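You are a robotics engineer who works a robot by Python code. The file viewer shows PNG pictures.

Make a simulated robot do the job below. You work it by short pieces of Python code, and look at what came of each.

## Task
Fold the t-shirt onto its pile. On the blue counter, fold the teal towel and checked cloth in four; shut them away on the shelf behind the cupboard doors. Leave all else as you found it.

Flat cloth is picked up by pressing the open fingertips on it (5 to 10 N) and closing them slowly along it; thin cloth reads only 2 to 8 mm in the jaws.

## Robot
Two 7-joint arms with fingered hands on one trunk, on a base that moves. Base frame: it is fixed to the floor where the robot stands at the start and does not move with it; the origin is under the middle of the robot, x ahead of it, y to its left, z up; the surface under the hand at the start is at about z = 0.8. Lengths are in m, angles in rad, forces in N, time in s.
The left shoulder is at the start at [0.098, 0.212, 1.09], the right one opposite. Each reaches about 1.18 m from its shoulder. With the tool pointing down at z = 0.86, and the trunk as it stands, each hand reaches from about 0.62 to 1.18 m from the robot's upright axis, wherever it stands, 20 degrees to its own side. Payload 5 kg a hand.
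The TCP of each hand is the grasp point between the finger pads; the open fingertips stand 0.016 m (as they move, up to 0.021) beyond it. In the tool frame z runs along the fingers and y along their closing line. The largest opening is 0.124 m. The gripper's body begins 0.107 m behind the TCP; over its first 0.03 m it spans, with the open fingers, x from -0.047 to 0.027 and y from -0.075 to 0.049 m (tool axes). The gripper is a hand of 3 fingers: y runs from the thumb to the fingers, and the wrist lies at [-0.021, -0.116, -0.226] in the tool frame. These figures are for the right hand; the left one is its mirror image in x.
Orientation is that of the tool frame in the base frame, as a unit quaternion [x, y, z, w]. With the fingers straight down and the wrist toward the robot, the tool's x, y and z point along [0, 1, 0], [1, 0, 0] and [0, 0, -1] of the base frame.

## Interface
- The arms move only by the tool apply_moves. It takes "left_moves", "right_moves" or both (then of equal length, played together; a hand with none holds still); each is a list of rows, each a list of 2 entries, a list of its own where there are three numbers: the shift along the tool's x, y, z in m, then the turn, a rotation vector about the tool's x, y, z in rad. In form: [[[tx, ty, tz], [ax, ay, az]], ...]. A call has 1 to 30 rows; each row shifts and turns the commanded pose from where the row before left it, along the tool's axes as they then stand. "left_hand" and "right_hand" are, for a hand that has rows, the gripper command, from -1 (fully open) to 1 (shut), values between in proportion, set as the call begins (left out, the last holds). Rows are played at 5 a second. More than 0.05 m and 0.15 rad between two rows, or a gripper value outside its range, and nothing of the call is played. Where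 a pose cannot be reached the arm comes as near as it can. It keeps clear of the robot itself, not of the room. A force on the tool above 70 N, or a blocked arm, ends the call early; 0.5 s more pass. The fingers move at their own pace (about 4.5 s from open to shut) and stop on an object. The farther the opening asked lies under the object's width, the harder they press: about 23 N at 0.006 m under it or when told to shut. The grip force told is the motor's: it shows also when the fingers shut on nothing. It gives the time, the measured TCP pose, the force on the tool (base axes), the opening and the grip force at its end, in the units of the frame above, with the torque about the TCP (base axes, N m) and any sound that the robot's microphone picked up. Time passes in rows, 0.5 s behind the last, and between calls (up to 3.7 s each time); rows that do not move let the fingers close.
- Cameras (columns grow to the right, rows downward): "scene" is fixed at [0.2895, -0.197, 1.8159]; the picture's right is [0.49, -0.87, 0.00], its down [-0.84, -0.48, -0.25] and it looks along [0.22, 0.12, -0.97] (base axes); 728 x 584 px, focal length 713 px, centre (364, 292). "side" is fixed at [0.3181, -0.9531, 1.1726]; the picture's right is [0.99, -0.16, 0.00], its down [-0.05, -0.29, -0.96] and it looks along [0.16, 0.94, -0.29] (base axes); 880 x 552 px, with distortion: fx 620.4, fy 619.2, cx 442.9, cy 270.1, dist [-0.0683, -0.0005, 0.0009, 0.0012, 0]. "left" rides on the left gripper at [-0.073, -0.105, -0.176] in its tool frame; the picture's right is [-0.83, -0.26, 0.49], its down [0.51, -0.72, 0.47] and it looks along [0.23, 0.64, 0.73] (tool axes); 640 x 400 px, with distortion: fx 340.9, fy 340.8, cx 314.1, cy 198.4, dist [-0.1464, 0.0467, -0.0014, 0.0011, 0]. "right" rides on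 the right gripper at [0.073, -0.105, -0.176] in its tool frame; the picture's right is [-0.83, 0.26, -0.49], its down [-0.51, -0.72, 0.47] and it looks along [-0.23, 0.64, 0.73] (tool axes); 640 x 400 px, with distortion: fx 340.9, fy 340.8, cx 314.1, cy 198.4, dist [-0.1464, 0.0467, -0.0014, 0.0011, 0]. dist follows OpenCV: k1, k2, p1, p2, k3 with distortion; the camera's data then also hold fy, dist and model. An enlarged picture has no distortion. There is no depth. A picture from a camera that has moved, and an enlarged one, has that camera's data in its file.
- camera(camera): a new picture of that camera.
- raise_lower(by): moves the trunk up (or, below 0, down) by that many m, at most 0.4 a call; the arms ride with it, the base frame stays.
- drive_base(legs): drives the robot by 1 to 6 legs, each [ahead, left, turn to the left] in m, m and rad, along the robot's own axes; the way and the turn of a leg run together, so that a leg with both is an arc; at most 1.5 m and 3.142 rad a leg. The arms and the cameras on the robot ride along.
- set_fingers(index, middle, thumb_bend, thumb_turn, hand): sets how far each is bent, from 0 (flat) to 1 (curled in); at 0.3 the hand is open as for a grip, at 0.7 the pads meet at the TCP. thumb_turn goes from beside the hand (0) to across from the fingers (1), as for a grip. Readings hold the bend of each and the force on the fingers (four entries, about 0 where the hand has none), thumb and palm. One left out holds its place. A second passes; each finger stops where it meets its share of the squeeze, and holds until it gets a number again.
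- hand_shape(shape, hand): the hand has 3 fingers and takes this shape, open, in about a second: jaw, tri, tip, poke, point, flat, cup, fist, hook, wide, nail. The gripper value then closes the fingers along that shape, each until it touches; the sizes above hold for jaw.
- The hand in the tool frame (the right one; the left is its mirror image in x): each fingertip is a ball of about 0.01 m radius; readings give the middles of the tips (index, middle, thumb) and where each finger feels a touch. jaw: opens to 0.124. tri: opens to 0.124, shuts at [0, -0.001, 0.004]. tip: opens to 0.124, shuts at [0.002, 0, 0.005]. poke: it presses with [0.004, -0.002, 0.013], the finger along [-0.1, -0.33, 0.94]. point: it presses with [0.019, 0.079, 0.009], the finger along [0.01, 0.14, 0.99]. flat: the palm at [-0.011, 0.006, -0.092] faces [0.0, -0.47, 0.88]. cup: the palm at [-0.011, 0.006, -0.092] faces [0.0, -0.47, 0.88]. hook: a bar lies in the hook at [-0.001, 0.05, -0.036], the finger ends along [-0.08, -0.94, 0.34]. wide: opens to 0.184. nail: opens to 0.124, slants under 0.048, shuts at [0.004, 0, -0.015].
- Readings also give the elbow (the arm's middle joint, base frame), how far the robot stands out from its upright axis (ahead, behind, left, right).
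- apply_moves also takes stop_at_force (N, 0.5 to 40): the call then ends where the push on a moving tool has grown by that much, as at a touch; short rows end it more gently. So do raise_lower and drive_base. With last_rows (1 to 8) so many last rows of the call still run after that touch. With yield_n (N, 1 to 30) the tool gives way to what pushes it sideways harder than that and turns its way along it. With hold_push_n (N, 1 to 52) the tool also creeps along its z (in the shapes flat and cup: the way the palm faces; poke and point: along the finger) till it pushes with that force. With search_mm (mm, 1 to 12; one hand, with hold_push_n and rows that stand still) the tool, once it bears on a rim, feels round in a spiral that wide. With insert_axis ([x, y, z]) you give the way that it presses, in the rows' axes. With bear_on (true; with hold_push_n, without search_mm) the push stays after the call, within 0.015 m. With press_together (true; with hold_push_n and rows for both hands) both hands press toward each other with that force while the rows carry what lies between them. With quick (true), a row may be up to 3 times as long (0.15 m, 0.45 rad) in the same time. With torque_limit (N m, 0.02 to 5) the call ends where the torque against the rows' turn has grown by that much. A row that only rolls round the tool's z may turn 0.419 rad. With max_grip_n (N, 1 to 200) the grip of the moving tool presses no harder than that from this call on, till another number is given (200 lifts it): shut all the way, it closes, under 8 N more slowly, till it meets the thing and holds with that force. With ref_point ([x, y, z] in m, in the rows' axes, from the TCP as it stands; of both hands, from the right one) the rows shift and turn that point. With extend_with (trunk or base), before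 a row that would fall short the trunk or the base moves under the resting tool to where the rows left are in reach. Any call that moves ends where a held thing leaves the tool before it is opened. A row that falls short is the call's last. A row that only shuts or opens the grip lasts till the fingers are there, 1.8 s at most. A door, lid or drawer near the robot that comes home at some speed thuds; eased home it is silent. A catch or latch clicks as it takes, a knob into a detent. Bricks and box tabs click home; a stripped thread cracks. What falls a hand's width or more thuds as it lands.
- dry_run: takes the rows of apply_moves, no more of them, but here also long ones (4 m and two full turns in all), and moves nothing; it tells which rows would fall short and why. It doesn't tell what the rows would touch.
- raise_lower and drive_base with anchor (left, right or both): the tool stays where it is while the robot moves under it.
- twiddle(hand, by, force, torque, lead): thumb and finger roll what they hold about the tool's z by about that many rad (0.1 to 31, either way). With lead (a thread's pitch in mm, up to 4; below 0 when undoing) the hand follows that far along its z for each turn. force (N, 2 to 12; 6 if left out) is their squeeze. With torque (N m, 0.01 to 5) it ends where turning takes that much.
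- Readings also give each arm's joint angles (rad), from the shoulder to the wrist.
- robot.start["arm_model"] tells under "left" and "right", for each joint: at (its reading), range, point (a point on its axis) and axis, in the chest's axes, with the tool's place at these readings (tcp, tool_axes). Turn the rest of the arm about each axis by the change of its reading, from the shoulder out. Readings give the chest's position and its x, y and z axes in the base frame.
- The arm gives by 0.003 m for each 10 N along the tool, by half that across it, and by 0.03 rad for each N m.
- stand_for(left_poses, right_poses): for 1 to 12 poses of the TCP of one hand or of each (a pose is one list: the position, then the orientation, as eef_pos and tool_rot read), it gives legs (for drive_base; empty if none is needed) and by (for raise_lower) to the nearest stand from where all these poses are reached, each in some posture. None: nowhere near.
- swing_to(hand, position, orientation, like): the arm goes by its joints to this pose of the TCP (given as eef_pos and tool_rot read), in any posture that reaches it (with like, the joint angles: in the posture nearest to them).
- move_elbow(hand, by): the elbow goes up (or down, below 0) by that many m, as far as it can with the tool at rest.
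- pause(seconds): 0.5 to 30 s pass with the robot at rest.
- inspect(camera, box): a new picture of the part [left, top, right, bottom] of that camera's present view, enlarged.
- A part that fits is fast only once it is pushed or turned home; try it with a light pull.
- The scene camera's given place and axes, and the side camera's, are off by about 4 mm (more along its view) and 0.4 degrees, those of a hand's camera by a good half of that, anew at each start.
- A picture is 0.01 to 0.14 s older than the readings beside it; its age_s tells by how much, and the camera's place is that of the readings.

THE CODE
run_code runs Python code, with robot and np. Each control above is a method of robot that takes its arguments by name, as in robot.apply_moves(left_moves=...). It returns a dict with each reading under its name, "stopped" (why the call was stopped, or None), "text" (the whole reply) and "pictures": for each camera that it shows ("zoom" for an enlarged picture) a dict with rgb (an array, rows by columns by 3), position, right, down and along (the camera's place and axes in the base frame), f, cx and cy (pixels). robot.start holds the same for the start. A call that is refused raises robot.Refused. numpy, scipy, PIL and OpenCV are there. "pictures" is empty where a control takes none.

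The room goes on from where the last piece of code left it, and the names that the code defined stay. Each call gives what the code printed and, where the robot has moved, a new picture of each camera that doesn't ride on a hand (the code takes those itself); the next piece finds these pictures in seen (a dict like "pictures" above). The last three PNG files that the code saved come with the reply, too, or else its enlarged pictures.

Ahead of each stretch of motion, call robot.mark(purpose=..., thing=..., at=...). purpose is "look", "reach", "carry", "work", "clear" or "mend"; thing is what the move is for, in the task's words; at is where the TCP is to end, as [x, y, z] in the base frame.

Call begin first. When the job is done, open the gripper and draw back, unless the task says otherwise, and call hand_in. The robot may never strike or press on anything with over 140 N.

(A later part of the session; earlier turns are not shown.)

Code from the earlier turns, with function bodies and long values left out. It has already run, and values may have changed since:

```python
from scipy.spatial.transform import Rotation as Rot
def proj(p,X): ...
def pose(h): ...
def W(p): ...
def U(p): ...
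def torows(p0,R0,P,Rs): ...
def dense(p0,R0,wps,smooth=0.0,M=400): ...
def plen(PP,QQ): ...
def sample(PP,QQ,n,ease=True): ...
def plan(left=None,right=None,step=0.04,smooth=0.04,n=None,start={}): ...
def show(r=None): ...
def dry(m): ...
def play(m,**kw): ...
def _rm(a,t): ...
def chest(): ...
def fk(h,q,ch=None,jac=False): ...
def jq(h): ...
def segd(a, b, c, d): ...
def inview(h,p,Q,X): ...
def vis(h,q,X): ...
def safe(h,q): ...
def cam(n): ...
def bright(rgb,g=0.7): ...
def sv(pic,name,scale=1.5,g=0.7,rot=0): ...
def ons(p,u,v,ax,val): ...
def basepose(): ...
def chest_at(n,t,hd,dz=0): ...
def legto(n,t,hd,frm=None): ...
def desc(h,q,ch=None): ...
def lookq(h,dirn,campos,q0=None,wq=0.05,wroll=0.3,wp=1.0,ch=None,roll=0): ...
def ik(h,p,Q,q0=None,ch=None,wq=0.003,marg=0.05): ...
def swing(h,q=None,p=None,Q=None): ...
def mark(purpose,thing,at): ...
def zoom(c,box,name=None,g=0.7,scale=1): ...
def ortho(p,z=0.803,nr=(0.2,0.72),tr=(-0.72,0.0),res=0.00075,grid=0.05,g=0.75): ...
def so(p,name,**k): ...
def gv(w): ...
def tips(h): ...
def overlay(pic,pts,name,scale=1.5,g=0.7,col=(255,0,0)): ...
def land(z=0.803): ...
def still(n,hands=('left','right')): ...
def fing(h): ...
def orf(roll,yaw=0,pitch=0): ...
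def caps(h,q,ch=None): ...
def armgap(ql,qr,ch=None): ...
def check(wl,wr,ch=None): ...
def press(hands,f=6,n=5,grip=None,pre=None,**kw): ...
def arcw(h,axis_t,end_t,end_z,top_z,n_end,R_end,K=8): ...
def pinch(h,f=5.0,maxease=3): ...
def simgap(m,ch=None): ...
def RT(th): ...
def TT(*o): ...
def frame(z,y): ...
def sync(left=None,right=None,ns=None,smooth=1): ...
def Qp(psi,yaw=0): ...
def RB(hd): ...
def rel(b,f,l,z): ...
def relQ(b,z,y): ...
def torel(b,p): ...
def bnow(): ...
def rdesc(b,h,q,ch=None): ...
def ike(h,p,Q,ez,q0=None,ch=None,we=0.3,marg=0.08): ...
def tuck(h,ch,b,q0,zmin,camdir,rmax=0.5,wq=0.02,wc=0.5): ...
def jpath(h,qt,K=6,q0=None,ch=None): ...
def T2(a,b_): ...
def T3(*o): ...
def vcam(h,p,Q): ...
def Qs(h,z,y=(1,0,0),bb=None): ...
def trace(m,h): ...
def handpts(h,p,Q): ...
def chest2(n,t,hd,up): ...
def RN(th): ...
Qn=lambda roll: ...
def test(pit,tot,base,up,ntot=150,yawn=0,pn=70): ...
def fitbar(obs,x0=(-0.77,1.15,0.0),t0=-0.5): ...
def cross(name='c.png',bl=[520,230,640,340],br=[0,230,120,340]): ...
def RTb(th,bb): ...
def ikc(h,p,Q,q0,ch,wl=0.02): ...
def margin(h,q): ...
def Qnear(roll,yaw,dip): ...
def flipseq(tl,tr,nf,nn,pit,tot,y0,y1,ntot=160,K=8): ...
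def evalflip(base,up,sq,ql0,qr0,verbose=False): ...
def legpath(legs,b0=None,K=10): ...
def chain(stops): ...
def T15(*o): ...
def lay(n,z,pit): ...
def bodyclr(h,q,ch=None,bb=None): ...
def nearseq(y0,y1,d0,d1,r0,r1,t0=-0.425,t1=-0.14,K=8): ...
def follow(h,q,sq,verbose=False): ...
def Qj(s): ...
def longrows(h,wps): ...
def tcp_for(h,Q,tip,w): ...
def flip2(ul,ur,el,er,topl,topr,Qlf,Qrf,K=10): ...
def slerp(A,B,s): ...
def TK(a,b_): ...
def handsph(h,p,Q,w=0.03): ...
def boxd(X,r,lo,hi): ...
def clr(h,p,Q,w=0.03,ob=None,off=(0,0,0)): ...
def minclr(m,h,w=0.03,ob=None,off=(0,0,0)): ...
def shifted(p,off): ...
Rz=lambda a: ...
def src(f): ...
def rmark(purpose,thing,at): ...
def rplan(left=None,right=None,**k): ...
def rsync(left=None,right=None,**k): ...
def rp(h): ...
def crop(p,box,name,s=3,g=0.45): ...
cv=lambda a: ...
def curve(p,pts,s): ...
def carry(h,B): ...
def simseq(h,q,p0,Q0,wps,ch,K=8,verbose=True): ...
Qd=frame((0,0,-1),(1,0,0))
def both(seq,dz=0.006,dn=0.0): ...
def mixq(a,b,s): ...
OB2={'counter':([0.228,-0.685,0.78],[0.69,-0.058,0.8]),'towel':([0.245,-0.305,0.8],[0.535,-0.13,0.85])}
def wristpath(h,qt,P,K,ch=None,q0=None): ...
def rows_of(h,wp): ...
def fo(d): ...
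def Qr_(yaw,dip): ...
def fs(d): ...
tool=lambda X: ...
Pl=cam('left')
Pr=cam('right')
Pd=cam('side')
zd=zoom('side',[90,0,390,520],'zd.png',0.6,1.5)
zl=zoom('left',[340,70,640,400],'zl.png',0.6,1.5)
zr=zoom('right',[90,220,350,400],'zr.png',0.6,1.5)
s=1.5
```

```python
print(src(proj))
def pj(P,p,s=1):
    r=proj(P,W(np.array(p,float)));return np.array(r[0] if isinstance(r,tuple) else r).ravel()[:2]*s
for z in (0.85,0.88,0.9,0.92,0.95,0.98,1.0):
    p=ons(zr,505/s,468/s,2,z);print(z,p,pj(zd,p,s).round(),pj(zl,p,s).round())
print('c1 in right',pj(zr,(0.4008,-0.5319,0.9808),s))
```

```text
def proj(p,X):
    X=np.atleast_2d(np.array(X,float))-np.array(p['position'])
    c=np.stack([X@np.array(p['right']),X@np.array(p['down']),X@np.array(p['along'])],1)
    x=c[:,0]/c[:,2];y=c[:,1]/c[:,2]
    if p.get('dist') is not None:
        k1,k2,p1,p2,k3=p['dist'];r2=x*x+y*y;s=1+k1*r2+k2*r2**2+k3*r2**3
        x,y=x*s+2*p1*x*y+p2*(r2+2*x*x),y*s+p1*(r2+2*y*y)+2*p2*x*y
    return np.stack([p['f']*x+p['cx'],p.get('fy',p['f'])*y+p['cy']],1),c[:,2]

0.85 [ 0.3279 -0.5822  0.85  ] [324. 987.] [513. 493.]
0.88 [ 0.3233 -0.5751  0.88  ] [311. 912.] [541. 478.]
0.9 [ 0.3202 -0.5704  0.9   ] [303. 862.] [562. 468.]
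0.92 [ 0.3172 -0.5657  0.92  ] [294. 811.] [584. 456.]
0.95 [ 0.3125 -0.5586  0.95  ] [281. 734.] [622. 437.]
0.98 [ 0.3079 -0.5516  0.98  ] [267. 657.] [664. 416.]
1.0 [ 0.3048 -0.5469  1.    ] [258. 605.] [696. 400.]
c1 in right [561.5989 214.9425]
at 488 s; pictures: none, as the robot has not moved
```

```python
print('D? side(272,783)+right',TT((zd,272/s,783/s),(zr,505/s,468/s)))
for q in ((150,435),(245,530),(200,515),(300,490),(350,240)):
    x,e=TT((zl,458/s,577/s),(zr,q[0]/s,q[1]/s));print('L left+right',q,x,e,pj(zd,x,s).round())
print(src(tips))
for h in('left','right'):
    for tp in tips(h): print(h,U(tp),'side',pj(zd,U(tp),s).round(),'right',pj(zr,U(tp),s).round(),'left',pj(zl,U(tp),s).round())
zd2=zoom('side',[130,330,330,520],'zd2.png',0.55,1.5)
```

```text
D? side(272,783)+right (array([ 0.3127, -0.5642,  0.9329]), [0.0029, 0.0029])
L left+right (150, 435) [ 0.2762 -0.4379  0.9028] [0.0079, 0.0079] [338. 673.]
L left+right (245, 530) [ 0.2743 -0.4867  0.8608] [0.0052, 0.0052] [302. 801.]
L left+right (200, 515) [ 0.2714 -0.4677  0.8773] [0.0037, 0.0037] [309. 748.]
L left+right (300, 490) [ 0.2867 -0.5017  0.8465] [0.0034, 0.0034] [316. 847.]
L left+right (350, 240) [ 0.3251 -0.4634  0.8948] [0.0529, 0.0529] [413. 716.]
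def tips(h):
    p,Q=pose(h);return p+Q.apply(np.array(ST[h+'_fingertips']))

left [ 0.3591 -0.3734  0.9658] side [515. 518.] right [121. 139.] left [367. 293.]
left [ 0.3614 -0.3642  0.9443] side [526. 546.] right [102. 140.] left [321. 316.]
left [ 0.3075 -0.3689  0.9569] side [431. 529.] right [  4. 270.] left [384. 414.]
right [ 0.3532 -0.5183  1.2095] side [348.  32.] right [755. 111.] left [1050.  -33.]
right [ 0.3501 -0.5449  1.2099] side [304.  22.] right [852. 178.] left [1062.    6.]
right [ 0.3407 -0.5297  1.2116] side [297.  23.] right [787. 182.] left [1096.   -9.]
at 488 s; pictures: zd2.png
```

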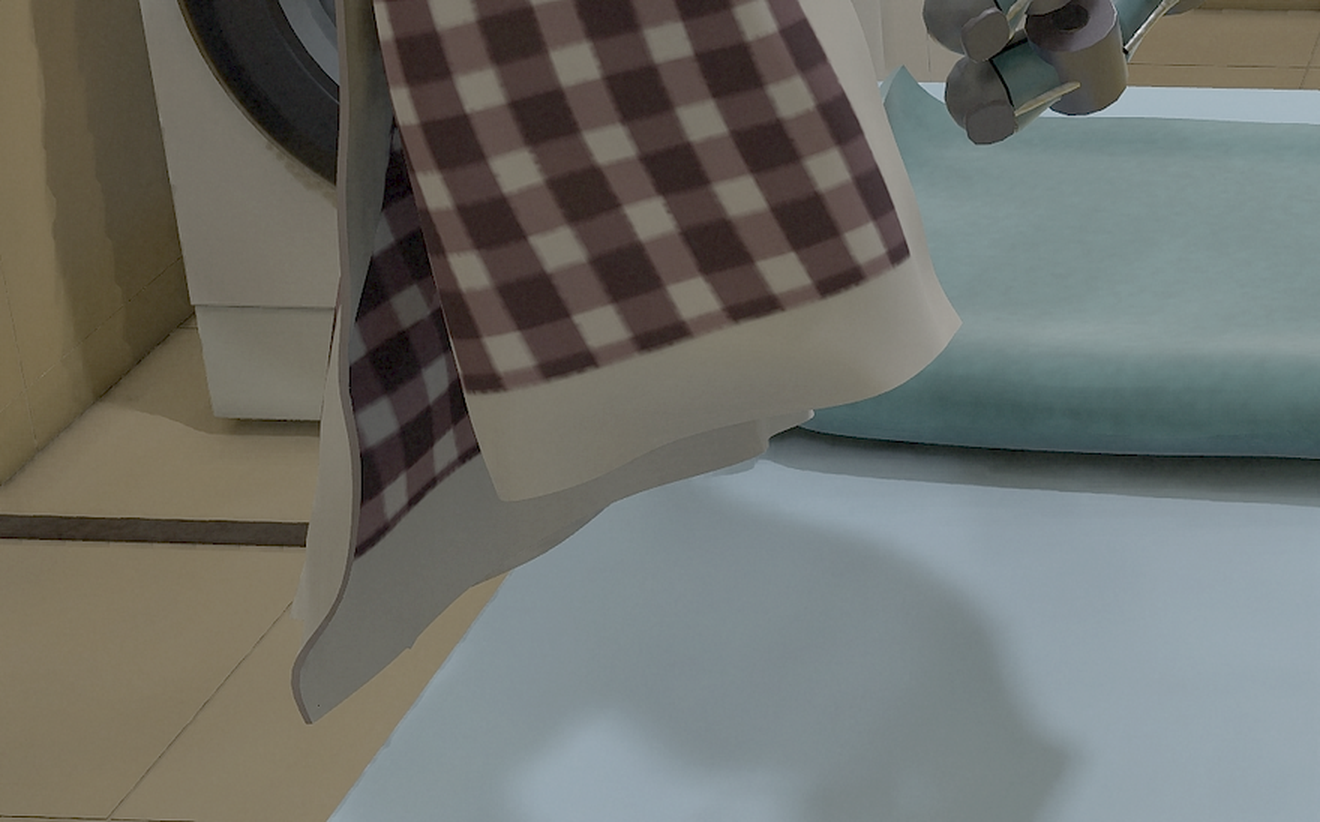

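```python
for f in [ik, ike, ikc, fk, desc, rdesc, simseq, simgap, minclr, plan, sync, jpath, wristpath, rows_of, tcp_for, Rz, RT, RN]:
    try: print(src(f))
    except Exception as e: print('ERR',f,e)
print('pattern corner',TT((zd2,355/s,558/s),(zr,482/s,448/s)))
for z in (0.93,0.92,0.91,0.90):
    print(z,ons(zd2,770/s,450/s,2,z),ons(zd2,610/s,503/s,2,z),ons(zd2,470/s,588/s,2,z))
for q in ((770,450),(610,503),(470,588)):
    for r in ((375,350),(400,385),(430,415),(455,438)):
        print(q,r,TT((zd2,q[0]/s,q[1]/s),(zr,r[0]/s,r[1]/s)))
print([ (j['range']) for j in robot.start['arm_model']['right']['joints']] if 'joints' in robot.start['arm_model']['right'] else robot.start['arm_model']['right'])
```

```text
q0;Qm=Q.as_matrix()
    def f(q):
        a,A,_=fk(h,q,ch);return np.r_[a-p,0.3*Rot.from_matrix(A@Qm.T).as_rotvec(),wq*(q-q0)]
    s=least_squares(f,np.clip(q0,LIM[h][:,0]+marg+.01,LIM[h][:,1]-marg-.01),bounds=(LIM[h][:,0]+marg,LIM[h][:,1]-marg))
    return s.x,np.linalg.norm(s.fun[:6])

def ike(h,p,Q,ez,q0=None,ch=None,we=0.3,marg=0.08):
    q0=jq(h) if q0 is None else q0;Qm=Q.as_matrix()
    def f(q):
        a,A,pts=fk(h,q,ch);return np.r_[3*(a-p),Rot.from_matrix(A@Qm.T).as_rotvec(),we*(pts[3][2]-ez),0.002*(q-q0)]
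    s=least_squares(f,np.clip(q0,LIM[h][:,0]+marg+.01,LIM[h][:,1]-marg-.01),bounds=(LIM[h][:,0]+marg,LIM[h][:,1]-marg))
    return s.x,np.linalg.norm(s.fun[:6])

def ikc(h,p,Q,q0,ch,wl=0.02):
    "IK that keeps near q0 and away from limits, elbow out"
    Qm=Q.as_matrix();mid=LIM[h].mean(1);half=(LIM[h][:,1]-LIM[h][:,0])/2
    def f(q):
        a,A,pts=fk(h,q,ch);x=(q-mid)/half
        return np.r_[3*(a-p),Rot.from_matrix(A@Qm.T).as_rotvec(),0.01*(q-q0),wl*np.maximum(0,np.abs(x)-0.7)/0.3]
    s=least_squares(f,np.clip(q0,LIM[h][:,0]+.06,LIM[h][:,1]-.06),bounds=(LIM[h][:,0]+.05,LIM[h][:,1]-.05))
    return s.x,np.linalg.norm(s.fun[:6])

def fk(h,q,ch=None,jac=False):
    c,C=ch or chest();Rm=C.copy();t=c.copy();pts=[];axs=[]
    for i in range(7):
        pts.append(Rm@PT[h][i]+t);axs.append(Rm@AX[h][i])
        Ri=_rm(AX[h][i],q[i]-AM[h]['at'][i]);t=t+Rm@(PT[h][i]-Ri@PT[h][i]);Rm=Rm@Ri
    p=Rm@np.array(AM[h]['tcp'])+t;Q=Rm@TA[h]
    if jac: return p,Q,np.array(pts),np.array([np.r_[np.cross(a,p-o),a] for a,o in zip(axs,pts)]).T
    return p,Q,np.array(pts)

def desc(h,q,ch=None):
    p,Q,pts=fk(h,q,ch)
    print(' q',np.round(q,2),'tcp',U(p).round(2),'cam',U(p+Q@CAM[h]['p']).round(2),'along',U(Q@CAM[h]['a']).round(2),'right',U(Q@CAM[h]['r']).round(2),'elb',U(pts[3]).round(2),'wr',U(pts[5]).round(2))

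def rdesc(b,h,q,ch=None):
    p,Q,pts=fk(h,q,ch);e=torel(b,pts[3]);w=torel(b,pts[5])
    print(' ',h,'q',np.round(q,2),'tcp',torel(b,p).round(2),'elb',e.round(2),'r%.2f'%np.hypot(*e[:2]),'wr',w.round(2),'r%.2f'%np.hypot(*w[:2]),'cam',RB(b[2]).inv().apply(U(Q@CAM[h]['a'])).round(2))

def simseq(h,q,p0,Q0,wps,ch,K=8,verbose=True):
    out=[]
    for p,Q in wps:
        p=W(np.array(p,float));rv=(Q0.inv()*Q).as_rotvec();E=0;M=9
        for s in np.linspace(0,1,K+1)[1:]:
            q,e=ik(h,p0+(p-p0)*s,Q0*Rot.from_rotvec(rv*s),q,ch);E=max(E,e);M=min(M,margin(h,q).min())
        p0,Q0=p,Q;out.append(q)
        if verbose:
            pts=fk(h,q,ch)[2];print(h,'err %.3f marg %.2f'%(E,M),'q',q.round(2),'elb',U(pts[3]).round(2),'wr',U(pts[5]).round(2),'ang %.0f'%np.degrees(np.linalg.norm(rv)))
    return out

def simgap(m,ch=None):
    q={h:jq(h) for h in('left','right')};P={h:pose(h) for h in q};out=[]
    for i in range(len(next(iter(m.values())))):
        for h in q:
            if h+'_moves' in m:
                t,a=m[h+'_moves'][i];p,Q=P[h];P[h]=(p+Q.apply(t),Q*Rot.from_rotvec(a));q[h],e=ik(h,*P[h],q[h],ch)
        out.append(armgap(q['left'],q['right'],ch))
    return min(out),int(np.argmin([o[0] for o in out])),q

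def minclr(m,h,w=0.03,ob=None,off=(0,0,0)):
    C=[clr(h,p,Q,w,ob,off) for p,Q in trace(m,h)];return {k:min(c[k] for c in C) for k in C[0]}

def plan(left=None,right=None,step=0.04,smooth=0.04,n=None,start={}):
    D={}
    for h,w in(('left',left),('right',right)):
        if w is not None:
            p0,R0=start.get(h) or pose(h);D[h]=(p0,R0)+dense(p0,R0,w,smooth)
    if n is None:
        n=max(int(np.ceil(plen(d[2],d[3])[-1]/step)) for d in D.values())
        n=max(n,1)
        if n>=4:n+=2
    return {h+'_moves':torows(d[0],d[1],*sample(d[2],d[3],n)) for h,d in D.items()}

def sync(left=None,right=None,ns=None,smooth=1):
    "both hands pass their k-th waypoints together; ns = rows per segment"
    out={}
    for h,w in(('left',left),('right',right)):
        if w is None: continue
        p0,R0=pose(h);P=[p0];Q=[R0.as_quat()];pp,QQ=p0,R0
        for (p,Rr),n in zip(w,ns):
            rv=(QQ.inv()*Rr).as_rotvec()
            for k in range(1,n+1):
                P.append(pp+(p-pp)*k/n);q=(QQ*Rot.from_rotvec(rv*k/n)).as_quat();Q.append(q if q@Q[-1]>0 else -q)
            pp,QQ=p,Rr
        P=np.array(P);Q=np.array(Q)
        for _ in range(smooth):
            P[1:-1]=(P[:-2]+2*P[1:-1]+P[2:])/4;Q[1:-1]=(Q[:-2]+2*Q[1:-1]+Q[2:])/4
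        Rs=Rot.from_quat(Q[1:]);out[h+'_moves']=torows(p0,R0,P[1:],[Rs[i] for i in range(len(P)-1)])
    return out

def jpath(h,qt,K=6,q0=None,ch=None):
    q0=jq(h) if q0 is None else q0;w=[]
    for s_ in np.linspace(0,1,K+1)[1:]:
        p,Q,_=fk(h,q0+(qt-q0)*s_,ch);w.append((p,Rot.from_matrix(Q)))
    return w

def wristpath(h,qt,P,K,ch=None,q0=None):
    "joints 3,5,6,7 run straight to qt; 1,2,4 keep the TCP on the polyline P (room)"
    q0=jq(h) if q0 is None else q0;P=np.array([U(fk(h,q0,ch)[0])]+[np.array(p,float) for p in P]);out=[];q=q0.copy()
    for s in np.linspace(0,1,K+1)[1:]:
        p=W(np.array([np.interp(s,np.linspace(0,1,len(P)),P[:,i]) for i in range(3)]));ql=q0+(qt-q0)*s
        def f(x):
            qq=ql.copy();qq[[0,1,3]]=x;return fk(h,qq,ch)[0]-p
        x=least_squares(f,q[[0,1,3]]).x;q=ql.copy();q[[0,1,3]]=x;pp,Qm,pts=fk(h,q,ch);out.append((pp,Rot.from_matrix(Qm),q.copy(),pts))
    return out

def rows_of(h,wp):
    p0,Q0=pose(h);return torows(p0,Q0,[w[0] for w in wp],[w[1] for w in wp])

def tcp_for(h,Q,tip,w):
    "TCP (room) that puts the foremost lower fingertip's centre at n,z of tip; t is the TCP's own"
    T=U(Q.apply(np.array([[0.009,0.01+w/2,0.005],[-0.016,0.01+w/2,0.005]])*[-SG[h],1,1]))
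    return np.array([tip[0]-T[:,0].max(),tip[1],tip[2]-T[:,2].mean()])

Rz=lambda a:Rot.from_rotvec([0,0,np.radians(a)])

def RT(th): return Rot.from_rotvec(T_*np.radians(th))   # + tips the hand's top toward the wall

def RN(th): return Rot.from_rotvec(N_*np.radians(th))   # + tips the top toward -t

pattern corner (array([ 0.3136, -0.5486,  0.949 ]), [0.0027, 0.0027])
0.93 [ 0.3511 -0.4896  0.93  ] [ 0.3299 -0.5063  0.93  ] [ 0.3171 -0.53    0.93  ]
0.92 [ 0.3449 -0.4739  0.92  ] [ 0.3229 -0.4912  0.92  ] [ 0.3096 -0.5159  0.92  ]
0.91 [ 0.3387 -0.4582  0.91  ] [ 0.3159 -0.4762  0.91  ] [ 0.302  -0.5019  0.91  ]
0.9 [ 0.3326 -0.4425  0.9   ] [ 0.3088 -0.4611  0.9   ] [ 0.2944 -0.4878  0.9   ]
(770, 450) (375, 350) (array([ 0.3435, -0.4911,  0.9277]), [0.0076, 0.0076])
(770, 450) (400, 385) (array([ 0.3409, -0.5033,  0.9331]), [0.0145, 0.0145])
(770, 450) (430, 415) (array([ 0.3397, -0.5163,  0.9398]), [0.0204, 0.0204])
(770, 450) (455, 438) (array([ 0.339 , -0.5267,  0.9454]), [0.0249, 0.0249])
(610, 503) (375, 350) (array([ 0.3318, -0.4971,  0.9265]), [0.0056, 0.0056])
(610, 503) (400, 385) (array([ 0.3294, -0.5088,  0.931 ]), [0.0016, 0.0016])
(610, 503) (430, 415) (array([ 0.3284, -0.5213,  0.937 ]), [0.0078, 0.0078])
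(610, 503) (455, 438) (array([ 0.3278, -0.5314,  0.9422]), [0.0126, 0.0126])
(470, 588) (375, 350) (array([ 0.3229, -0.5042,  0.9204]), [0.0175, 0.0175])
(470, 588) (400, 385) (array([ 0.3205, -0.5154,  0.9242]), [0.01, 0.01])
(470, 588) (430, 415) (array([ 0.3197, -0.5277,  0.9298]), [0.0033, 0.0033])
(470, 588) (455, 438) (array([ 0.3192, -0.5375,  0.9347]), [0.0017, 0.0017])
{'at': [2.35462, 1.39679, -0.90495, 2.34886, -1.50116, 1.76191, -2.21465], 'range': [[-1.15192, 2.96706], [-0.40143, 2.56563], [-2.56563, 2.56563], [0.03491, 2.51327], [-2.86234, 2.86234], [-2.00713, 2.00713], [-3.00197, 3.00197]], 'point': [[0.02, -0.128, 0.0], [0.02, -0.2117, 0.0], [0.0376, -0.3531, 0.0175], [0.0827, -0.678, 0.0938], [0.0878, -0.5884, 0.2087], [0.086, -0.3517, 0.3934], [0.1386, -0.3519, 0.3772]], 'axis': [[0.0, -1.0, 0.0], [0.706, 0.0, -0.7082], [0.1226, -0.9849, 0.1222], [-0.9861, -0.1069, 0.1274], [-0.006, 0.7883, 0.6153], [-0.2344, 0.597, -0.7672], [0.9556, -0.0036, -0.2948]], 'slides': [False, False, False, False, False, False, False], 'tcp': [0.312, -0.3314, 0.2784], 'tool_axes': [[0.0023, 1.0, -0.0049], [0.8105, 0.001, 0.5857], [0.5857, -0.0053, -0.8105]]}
at 488 s; pictures: none, as the robot has not moved
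```

```python
ch=chest();qr=jq('right');ql=jq('left');print(qr.round(2),ql.round(2))
p0,Q0=pose('right')
for P in [(0.35,-0.53,1.215),(0.25,-0.55,1.2),(0.15,-0.55,1.1),(0.15,-0.65,1.1),(0.3,-0.7,1.2)]:
  for yw in (-45,-60,-78):
    for ez in (1.2,1.35,1.5):
        q,e=ike('right',W(np.array(P)),Rz(yw)*Qd,ez,qr,ch)
        pts=fk('right',q,ch)[2]
        print(P,yw,ez,'err %.3f'%e,'marg %.2f'%margin('right',q).min(),q.round(2),U(pts[3]).round(2))
```

```text
[ 1.36  0.45 -0.78  2.    0.66 -2.01  1.01] [ 0.65  0.83 -0.68  1.75  1.84 -0.43  0.28]
(0.35, -0.53, 1.215) -45 1.2 err 0.011 marg 0.08 [ 2.04  0.5  -1.63  1.86  1.23 -1.93  2.13] [ 0.16 -0.9   1.44]
(0.35, -0.53, 1.215) -45 1.35 err 0.004 marg 0.08 [ 2.05  0.5  -1.64  1.86  1.24 -1.93  2.13] [ 0.16 -0.9   1.44]
(0.35, -0.53, 1.215) -45 1.5 err 0.000 marg 0.22 [ 2.2   0.47 -1.82  1.86  1.35 -1.79  2.17] [ 0.15 -0.89  1.5 ]
(0.35, -0.53, 1.215) -60 1.2 err 0.012 marg 0.08 [ 2.15  0.43 -1.78  1.77  1.42 -1.93  2.38] [ 0.16 -0.87  1.48]
(0.35, -0.53, 1.215) -60 1.35 err 0.006 marg 0.08 [ 2.16  0.43 -1.78  1.77  1.42 -1.93  2.38] [ 0.16 -0.87  1.49]
(0.35, -0.53, 1.215) -60 1.5 err 0.000 marg 0.11 [ 2.19  0.42 -1.83  1.77  1.45 -1.9   2.39] [ 0.16 -0.86  1.5 ]
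(0.35, -0.53, 1.215) -78 1.2 err 0.012 marg 0.08 [ 2.23  0.35 -1.9   1.66  1.64 -1.93  2.64] [ 0.16 -0.83  1.52]
(0.35, -0.53, 1.215) -78 1.35 err 0.006 marg 0.08 [ 2.24  0.34 -1.91  1.66  1.64 -1.93  2.64] [ 0.16 -0.83  1.52]
(0.35, -0.53, 1.215) -78 1.5 err 0.001 marg 0.08 [ 2.24  0.34 -1.92  1.66  1.65 -1.93  2.63] [ 0.16 -0.83  1.52]
(0.25, -0.55, 1.2) -45 1.2 err 0.012 marg 0.08 [ 2.12  0.56 -1.71  2.13  1.35 -1.93  2.35] [ 0.14 -0.93  1.46]
(0.25, -0.55, 1.2) -45 1.35 err 0.005 marg 0.08 [ 2.13  0.56 -1.71  2.13  1.36 -1.93  2.36] [ 0.14 -0.93  1.47]
(0.25, -0.55, 1.2) -45 1.5 err 0.000 marg 0.15 [ 2.21  0.54 -1.8   2.13  1.4  -1.86  2.37] [ 0.14 -0.92  1.5 ]
(0.25, -0.55, 1.2) -60 1.2 err 0.012 marg 0.08 [ 2.2   0.49 -1.81  2.05  1.52 -1.93  2.6 ] [ 0.14 -0.9   1.5 ]
(0.25, -0.55, 1.2) -60 1.35 err 0.006 marg 0.08 [ 2.21  0.49 -1.82  2.05  1.53 -1.93  2.6 ] [ 0.14 -0.9   1.5 ]
(0.25, -0.55, 1.2) -60 1.5 err 0.000 marg 0.08 [ 2.22  0.48 -1.82  2.05  1.54 -1.93  2.6 ] [ 0.14 -0.89  1.51]
(0.25, -0.55, 1.2) -78 1.2 err 0.012 marg 0.08 [ 2.26  0.43 -1.89  1.95  1.72 -1.93  2.86] [ 0.14 -0.87  1.52]
(0.25, -0.55, 1.2) -78 1.35 err 0.007 marg 0.08 [ 2.26  0.42 -1.9   1.95  1.73 -1.93  2.86] [ 0.14 -0.87  1.53]
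(0.25, -0.55, 1.2) -78 1.5 err 0.001 marg 0.08 [ 2.27  0.42 -1.9   1.95  1.73 -1.93  2.86] [ 0.14 -0.87  1.53]
(0.15, -0.55, 1.1) -45 1.2 err 0.010 marg 0.08 [ 2.01  0.51 -1.81  2.35  1.31 -1.93  2.67] [ 0.16 -0.9   1.42]
(0.15, -0.55, 1.1) -45 1.35 err 0.003 marg 0.08 [ 2.02  0.5  -1.81  2.35  1.31 -1.93  2.68] [ 0.16 -0.9   1.42]
(0.15, -0.55, 1.1) -45 1.5 err 0.000 marg 0.16 [ 2.21  0.44 -1.99  2.35  1.39 -1.75  2.72] [ 0.15 -0.88  1.5 ]
(0.15, -0.55, 1.1) -60 1.2 err 0.010 marg 0.08 [ 2.06  0.45 -1.85  2.28  1.48 -1.93  2.91] [ 0.17 -0.88  1.44]
(0.15, -0.55, 1.1) -60 1.35 err 0.004 marg 0.08 [ 2.06  0.45 -1.85  2.28  1.48 -1.93  2.92] [ 0.17 -0.88  1.44]
(0.15, -0.55, 1.1) -60 1.5 err 0.002 marg 0.08 [ 2.2   0.41 -1.98  2.27  1.54 -1.79  2.92] [ 0.16 -0.86  1.5 ]
(0.15, -0.55, 1.1) -78 1.2 err 0.171 marg 0.08 [ 2.07  0.48 -1.85  2.12  1.64 -1.93  2.92] [ 0.16 -0.89  1.44]
(0.15, -0.55, 1.1) -78 1.35 err 0.017 marg 0.08 [ 2.69 -0.02 -2.48  2.17  2.06 -1.16  2.92] [ 0.04 -0.68  1.69]
(0.15, -0.55, 1.1) -78 1.5 err 0.011 marg 0.08 [ 2.7  -0.03 -2.49  2.17  2.07 -1.15  2.92] [ 0.04 -0.67  1.7 ]
(0.15, -0.65, 1.1) -45 1.2 err 0.044 marg 0.08 [ 2.    0.76 -1.81  2.43  1.21 -1.93  2.5 ] [ 0.11 -1.01  1.4 ]
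(0.15, -0.65, 1.1) -45 1.35 err 0.043 marg 0.08 [ 2.01  0.76 -1.82  2.43  1.22 -1.93  2.5 ] [ 0.11 -1.01  1.41]
(0.15, -0.65, 1.1) -45 1.5 err 0.043 marg 0.08 [ 2.27  0.67 -2.09  2.43  1.3  -1.71  2.58] [ 0.1  -0.98  1.5 ]
(0.15, -0.65, 1.1) -60 1.2 err 0.010 marg 0.08 [ 2.08  0.71 -1.89  2.41  1.37 -1.93  2.79] [ 0.12 -0.99  1.43]
(0.15, -0.65, 1.1) -60 1.35 err 0.004 marg 0.08 [ 2.09  0.7  -1.9   2.41  1.38 -1.93  2.8 ] [ 0.12 -0.99  1.43]
(0.15, -0.65, 1.1) -60 1.5 err 0.000 marg 0.11 [ 2.26  0.64 -2.08  2.41  1.43 -1.77  2.82] [ 0.11 -0.97  1.5 ]
(0.15, -0.65, 1.1) -78 1.2 err 0.096 marg 0.08 [ 2.1   0.7  -1.9   2.29  1.54 -1.93  2.92] [ 0.12 -0.99  1.44]
(0.15, -0.65, 1.1) -78 1.35 err 0.095 marg 0.08 [ 2.1   0.7  -1.9   2.29  1.55 -1.93  2.92] [ 0.12 -0.99  1.44]
(0.15, -0.65, 1.1) -78 1.5 err 0.049 marg 0.08 [ 2.63  0.32 -2.49  2.29  1.82 -1.33  2.92] [ 0.07 -0.84  1.66]
(0.3, -0.7, 1.2) -45 1.2 err 0.011 marg 0.08 [ 1.99  0.89 -1.58  2.15  1.15 -1.93  2.02] [ 0.07 -1.06  1.4 ]
(0.3, -0.7, 1.2) -45 1.35 err 0.003 marg 0.08 [ 2.    0.88 -1.6   2.15  1.16 -1.93  2.02] [ 0.07 -1.06  1.4 ]
(0.3, -0.7, 1.2) -45 1.5 err 0.000 marg 0.29 [ 2.33  0.84 -1.98  2.15  1.29 -1.71  2.1 ] [ 0.06 -1.04  1.5 ]
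(0.3, -0.7, 1.2) -60 1.2 err 0.012 marg 0.08 [ 2.16  0.81 -1.8   2.08  1.32 -1.93  2.31] [ 0.08 -1.03  1.46]
(0.3, -0.7, 1.2) -60 1.35 err 0.005 marg 0.08 [ 2.17  0.81 -1.81  2.08  1.33 -1.93  2.31] [ 0.08 -1.03  1.46]
(0.3, -0.7, 1.2) -60 1.5 err 0.000 marg 0.17 [ 2.3   0.78 -1.95  2.08  1.39 -1.84  2.33] [ 0.08 -1.02  1.5 ]
(0.3, -0.7, 1.2) -78 1.2 err 0.012 marg 0.08 [ 2.28  0.72 -1.95  1.99  1.53 -1.93  2.6 ] [ 0.09 -1.    1.5 ]
(0.3, -0.7, 1.2) -78 1.35 err 0.006 marg 0.08 [ 2.28  0.72 -1.96  1.99  1.54 -1.93  2.6 ] [ 0.09 -1.    1.5 ]
(0.3, -0.7, 1.2) -78 1.5 err 0.000 marg 0.08 [ 2.29  0.71 -1.97  1.99  1.54 -1.93  2.6 ] [ 0.09 -1.    1.51]
at 488 s; pictures: none, as the robot has not moved
```

```python
def QLy(yaw,dip):
    a,d=np.radians([yaw,dip]);return frame((np.cos(a)*np.cos(d),np.sin(a)*np.cos(d),-np.sin(d)),(-np.sin(a),np.cos(a),0))
S0=rp('right');Dp=np.array([0.3136,-0.5486,0.949])
for S1,yw in [((0.37,-0.50,1.215),-70),((0.37,-0.47,1.215),-70)]:
    S1=np.array(S1);D1=S1+Rz(yw).apply(Dp-S0);print('D1',D1,'flap yaw',78+yw)
    simseq('right',qr,*pose('right'),[(S1,Rz(yw)*Qd)],ch,K=12)
    for ly in (-10,0):
        Q=QLy(ly,5);pre=D1-0.08*np.array([np.cos(np.radians(78+yw)),np.sin(np.radians(78+yw)),0])
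        simseq('left',ql,*pose('left'),[((0.24,-0.38,0.96),QLy(-55,12)),(pre,Q),(D1,Q)],ch,K=12)
m=rplan(left=[((0.24,-0.38,0.96),QLy(-55,12)),((0.24,-0.50,0.95),QLy(-8,5))],right=[((0.37,-0.50,1.215),Rz(-70)*Qd)])
print(len(m['left_moves']));r=dry(m);print(simgap(m)[:2])
```

```text
D1 [ 0.3391 -0.4741  0.9489] flap yaw 8
right err 0.000 marg 0.05 q [ 2.16  0.31 -1.82  1.61  1.52 -1.96  2.49] elb [ 0.17 -0.81  1.49] wr [ 0.31 -0.4   1.44] ang 70
left err 0.000 marg 0.35 q [-0.    0.28 -0.11  2.17  0.54 -0.48  1.17] elb [-0.41 -0.2   0.89] wr [ 0.02 -0.26  0.99] ang 35
left err 0.000 marg 0.05 q [-0.09 -0.35 -0.36  1.96 -1.67 -0.6   2.72] elb [-0.42 -0.5   0.92] wr [ 0.02 -0.56  0.95] ang 46
left err 0.000 marg 0.05 q [ 0.09 -0.35 -0.29  1.83 -1.57 -0.61  2.66] elb [-0.34 -0.5   0.9 ] wr [ 0.1  -0.55  0.95] ang 0
left err 0.000 marg 0.35 q [-0.    0.28 -0.11  2.17  0.54 -0.48  1.17] elb [-0.41 -0.2   0.89] wr [ 0.02 -0.26  0.99] ang 35
left err 0.000 marg 0.05 q [-0.03 -0.35 -0.43  1.88 -1.78 -0.86  2.82] elb [-0.4  -0.5   0.91] wr [ 0.03 -0.6   0.95] ang 55
left err 0.000 marg 0.05 q [ 0.15 -0.35 -0.36  1.74 -1.69 -0.87  2.79] elb [-0.32 -0.5   0.9 ] wr [ 0.11 -0.59  0.95] ang 0
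D1 [ 0.3391 -0.4441  0.9489] flap yaw 8
right err 0.000 marg 0.05 q [ 2.16  0.25 -1.82  1.56  1.53 -1.96  2.5 ] elb [ 0.17 -0.79  1.49] wr [ 0.31 -0.37  1.44] ang 70
left err 0.000 marg 0.35 q [-0.    0.28 -0.11  2.17  0.54 -0.48  1.17] elb [-0.41 -0.2   0.89] wr [ 0.02 -0.26  0.99] ang 35
left err 0.000 marg 0.05 q [-0.1  -0.35 -0.3   1.99 -1.61 -0.54  2.68] elb [-0.42 -0.5   0.92] wr [ 0.02 -0.53  0.95] ang 46
left err 0.000 marg 0.05 q [ 0.09 -0.35 -0.24  1.86 -1.51 -0.56  2.61] elb [-0.34 -0.49  0.9 ] wr [ 0.1  -0.52  0.95] ang 0
left err 0.000 marg 0.35 q [-0.    0.28 -0.11  2.17  0.54 -0.48  1.17] elb [-0.41 -0.2   0.89] wr [ 0.02 -0.26  0.99] ang 35
left err 0.000 marg 0.05 q [-0.05 -0.35 -0.37  1.92 -1.75 -0.8   2.8 ] elb [-0.4  -0.5   0.91] wr [ 0.03 -0.57  0.95] ang 55
left err 0.000 marg 0.05 q [ 0.13 -0.35 -0.3   1.78 -1.67 -0.81  2.76] elb [-0.32 -0.49  0.9 ] wr [ 0.11 -0.56  0.95] ang 0
14
every row is in reach
left fingertips at the last pose, as now bent (base frame): [[0.15, -0.516, 0.957], [0.148, -0.515, 0.933], [0.13, -0.564, 0.949]]
right fingertips at the last pose, as now bent (base frame): [[0.274, -0.566, 1.21], [0.248, -0.568, 1.21], [0.261, -0.556, 1.211]]
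((np.float64(0.234), 'fing', 'fing'), 10)
at 488 s; pictures: scene, side
```

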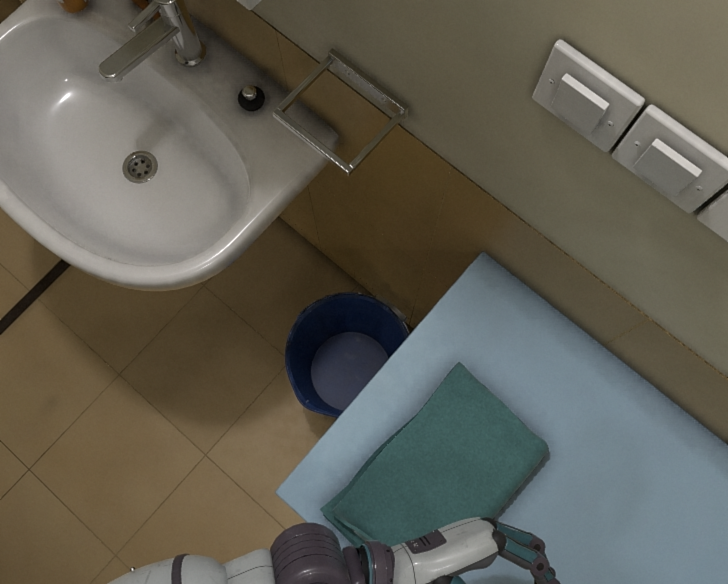

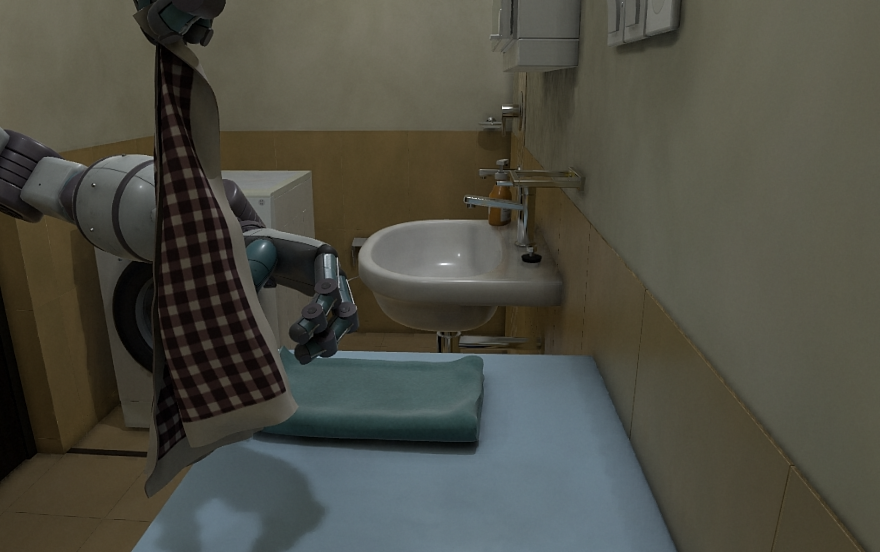

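```python
print([k for k in r.keys()])
def sime(h,q,wps,ez,K=8):
    p0,Q0=pose(h)
    for p,Q in wps:
        p=W(np.array(p,float));rv=(Q0.inv()*Q).as_rotvec();E=0;M=9;b=9
        for s_ in np.linspace(0,1,K+1)[1:]:
            q,e=ike(h,p0+(p-p0)*s_,Q0*Rot.from_rotvec(rv*s_),ez,q,ch,marg=0.03);E=max(E,e);M=min(M,margin(h,q).min());b=min(b,abs(q[5]))
        p0,Q0=p,Q;pts=fk(h,q,ch)[2];print(h,'err %.3f marg %.2f minbend %.2f'%(E,M,b),'q',q.round(2),'elb',U(pts[3]).round(2),'wr',U(pts[5]).round(2))
for ez in (0.95,1.04):
    print(ez)
    sime('left',ql,[((0.24,-0.38,0.96),QLy(-55,35)),((0.24,-0.45,0.955),QLy(-20,25)),((0.26,-0.485,0.95),QLy(-8,8)),((0.339,-0.474,0.945),QLy(-8,8)),((0.28,-0.43,1.0),mixq(QLy(-8,8),Qd,0.5)),((0.198,-0.418,0.99),Qd)],ez)
```

```text
['stopped', 'text', 'every row is in reach', 'left fingertips at the last pose, as now bent (base frame)', 'right fingertips at the last pose, as now bent (base frame)', 'pictures']
0.95
left err 0.000 marg 0.22 minbend 0.65 q [ 0.23  0.63 -0.4   2.29  0.12 -0.92  1.68] elb [-0.32 -0.05  0.95] wr [ 0.03 -0.28  1.07]
left err 0.000 marg 0.21 minbend 0.96 q [ 0.61  0.54 -1.13  2.21 -0.67 -1.63  2.62] elb [-0.18 -0.09  0.95] wr [-0.   -0.49  1.03]
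left err 0.000 marg 0.03 minbend 1.65 q [ 0.72  0.39 -1.33  1.97 -0.93 -1.81  2.97] elb [-0.12 -0.15  0.94] wr [ 0.02 -0.57  0.96]
left err 0.000 marg 0.03 minbend 1.65 q [ 0.74  0.35 -1.21  1.83 -0.89 -1.65  2.97] elb [-0.11 -0.16  0.94] wr [ 0.1  -0.56  0.96]
left err 0.000 marg 0.15 minbend 1.36 q [ 0.55  0.54 -0.77  2.29 -0.29 -1.37  1.71] elb [-0.19 -0.08  0.95] wr [ 0.06 -0.41  1.12]
left err 0.000 marg 0.16 minbend 1.39 q [ 0.65  0.44 -0.61  2.33  0.25 -1.83  0.72] elb [-0.14 -0.12  0.95] wr [ 0.08 -0.4   1.22]
1.04
left err 0.000 marg 0.22 minbend 0.37 q [ 0.46  0.9  -0.74  2.29 -0.02 -0.9   2.11] elb [-0.26  0.05  1.04] wr [ 0.03 -0.29  1.07]
left err 0.000 marg 0.09 minbend 0.99 q [ 0.98  0.62 -1.53  2.21 -0.47 -1.82  2.92] elb [-0.07 -0.05  1.04] wr [-0.   -0.49  1.03]
left err 0.004 marg 0.03 minbend 1.82 q [ 0.73  0.4  -1.34  1.97 -0.93 -1.82  2.97] elb [-0.12 -0.15  0.95] wr [ 0.02 -0.57  0.96]
left err 0.004 marg 0.03 minbend 1.66 q [ 0.75  0.36 -1.22  1.83 -0.88 -1.66  2.97] elb [-0.1  -0.16  0.95] wr [ 0.1  -0.56  0.96]
left err 0.002 marg 0.03 minbend 1.45 q [ 0.85  0.72 -1.11  2.29 -0.22 -1.45  2.02] elb [-0.12 -0.01  1.04] wr [ 0.06 -0.41  1.12]
left err 0.000 marg 0.16 minbend 1.44 q [ 0.89  0.65 -0.89  2.33  0.42 -1.73  1.02] elb [-0.09 -0.03  1.04] wr [ 0.08 -0.4   1.22]
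at 488 s; pictures: none, as the robot has not moved
```

```python
S1=np.array((0.38,-0.46,1.215));yw=-75
D1=S1+Rz(yw).apply(Dp-S0);print(D1)
QLd=QLy(-12,8)
Lw=[((0.245,-0.35,0.962),QLy(-60,32)),((0.245,-0.41,0.955),QLy(-26,22)),((0.268,-0.433,0.947),QLd)]
Rw=[(S0+(S1-S0)*0.15,Rz(-12)*Qd),(S0+(S1-S0)*0.65,Rz(-48)*Qd),(S1,Rz(yw)*Qd)]
m=rsync(left=Lw,right=Rw,ns=[6,7,6],smooth=2)
print(max(np.linalg.norm(x[1]) for h in m for x in m[h]),max(np.linalg.norm(x[0]) for h in m for x in m[h]))
r=dry(m);sime('left',ql,Lw+[(D1,QLd)],1.0);sime('right',qr,Rw,1.3)
print(minclr(m,'left',0.033,OB2))
```

```text
[ 0.3514 -0.4315  0.9489]
0.08975979010256563 0.015261210902634232
every row is in reach
left fingertips at the last pose, as now bent (base frame): [[0.192, -0.457, 0.953], [0.189, -0.455, 0.93], [0.169, -0.503, 0.946]]
right fingertips at the last pose, as now bent (base frame): [[0.291, -0.53, 1.21], [0.265, -0.53, 1.21], [0.279, -0.519, 1.211]]
left err 0.000 marg 0.28 minbend 0.49 q [ 0.24  0.79 -0.41  2.24  0.26 -0.72  1.72] elb [-0.32  0.01  1.  ] wr [ 0.04 -0.23  1.06]
left err 0.000 marg 0.23 minbend 0.76 q [ 0.66  0.72 -1.18  2.24 -0.61 -1.47  2.75] elb [-0.18 -0.02  1.  ] wr [-0.   -0.42  1.02]
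left err 0.002 marg 0.03 minbend 1.50 q [ 0.64  0.52 -1.22  2.03 -0.92 -1.63  2.97] elb [-0.16 -0.1   0.95] wr [ 0.02 -0.5   0.96]
left err 0.002 marg 0.03 minbend 1.52 q [ 0.72  0.46 -1.15  1.88 -0.85 -1.52  2.97] elb [-0.12 -0.12  0.96] wr [ 0.11 -0.5   0.96]
right err 0.000 marg 0.12 minbend 1.77 q [ 1.69  0.56 -1.19  1.96  0.89 -1.89  1.45] elb [ 0.16 -0.93  1.3 ] wr [ 0.24 -0.51  1.44]
right err 0.006 marg 0.03 minbend 1.94 q [ 2.    0.38 -1.6   1.73  1.21 -1.98  2.15] elb [ 0.18 -0.85  1.43] wr [ 0.28 -0.41  1.44]
right err 0.007 marg 0.03 minbend 1.98 q [ 2.15  0.21 -1.82  1.48  1.56 -1.98  2.55] elb [ 0.18 -0.77  1.49] wr [ 0.33 -0.35  1.44]
{'counter': 0.12, 'towel': 0.09}
at 488 s; pictures: scene, side
```

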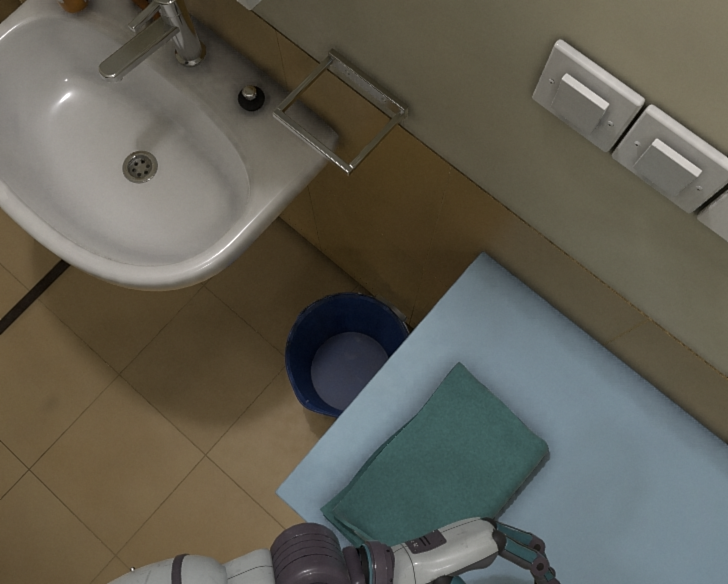

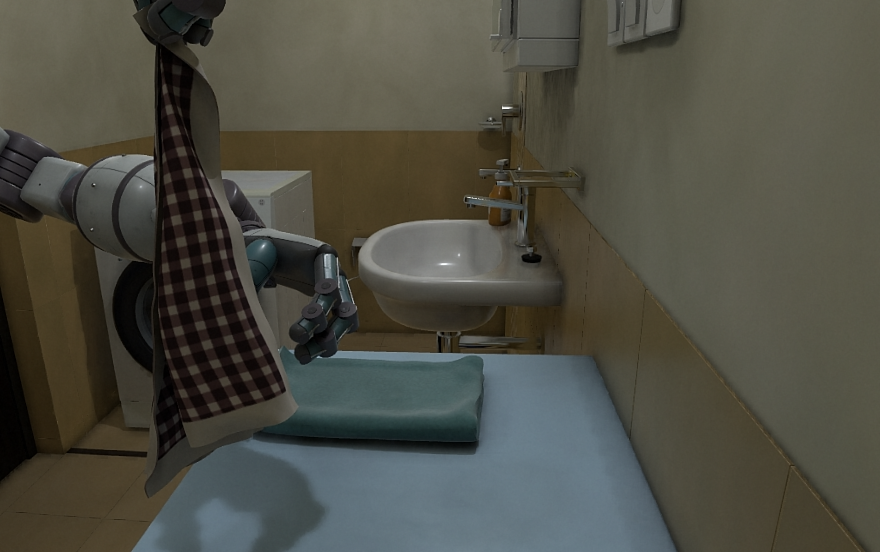

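```python
rmark('reach','checked cloth',Lw[-1][0])
r=play(m);show(r);print(jq('left').round(2),jq('right').round(2))
```

```text
stopped: None | clock 493.4 | sound []
left room [ 0.2677 -0.433   0.9463] z-ax [ 0.97 -0.2  -0.14] y-ax [0.21 0.98 0.  ] F [-1.1 -2.   2.2] w 0.0332 gf 0.1 elb [-0.1  -0.07  1.  ]
right room [ 0.3794 -0.4602  1.2154] z-ax [ 0. -0. -1.] y-ax [ 0.26 -0.96  0.  ] F [1.  1.2 0.7] w 0.0 gf 22.8 elb [ 0.18 -0.77  1.48]
base room [-0.3344 -0.5305] 4.9 chest [-0.3201 -0.5311  1.3508] out [0.79, 0.26, 0.51, 0.37]
[ 0.85  0.56 -1.47  2.03  2.35  1.78 -0.03] [ 2.12  0.22 -1.78  1.48  1.52 -2.02  2.55]
at 493 s; pictures: scene, side
```

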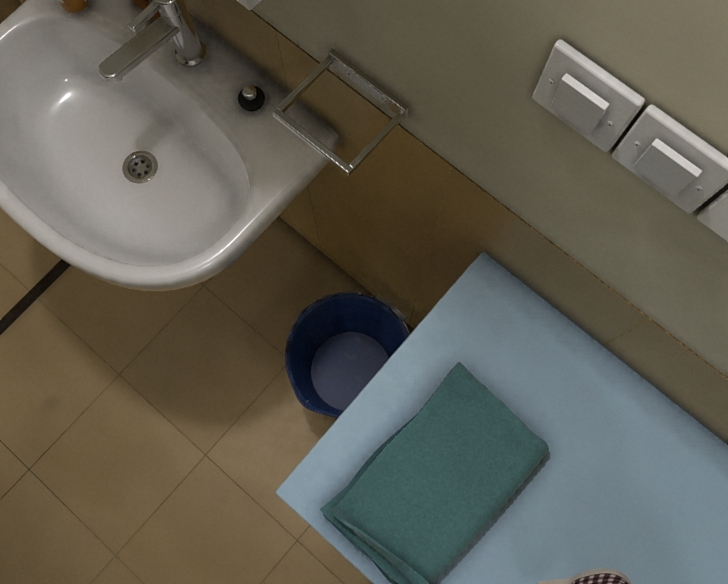

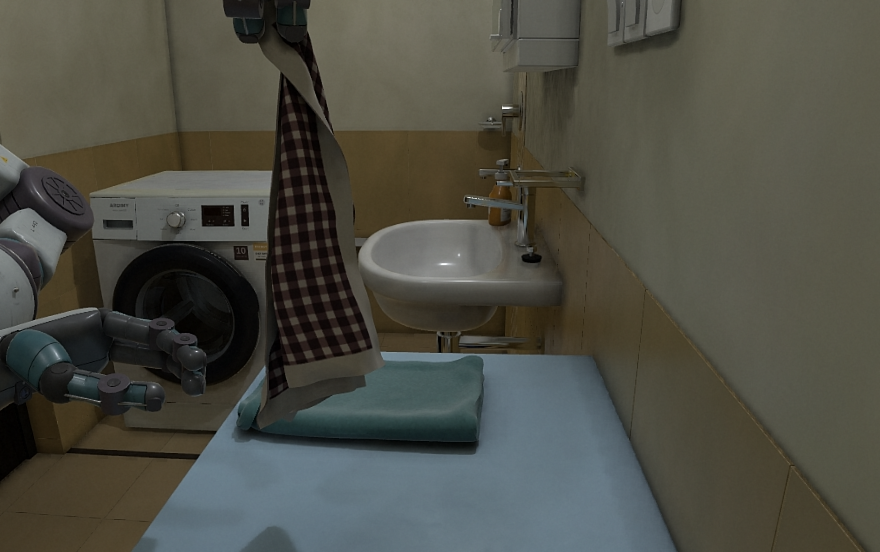

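```python
Pl=cam('left');Pr=cam('right');Pd=cam('side')
sv(Pl,'l.png',2);sv(Pr,'r.png',2);sv(Pd,'d.png',1.5)
```

```text
at 495 s; pictures: l.png, r.png, d.png
```

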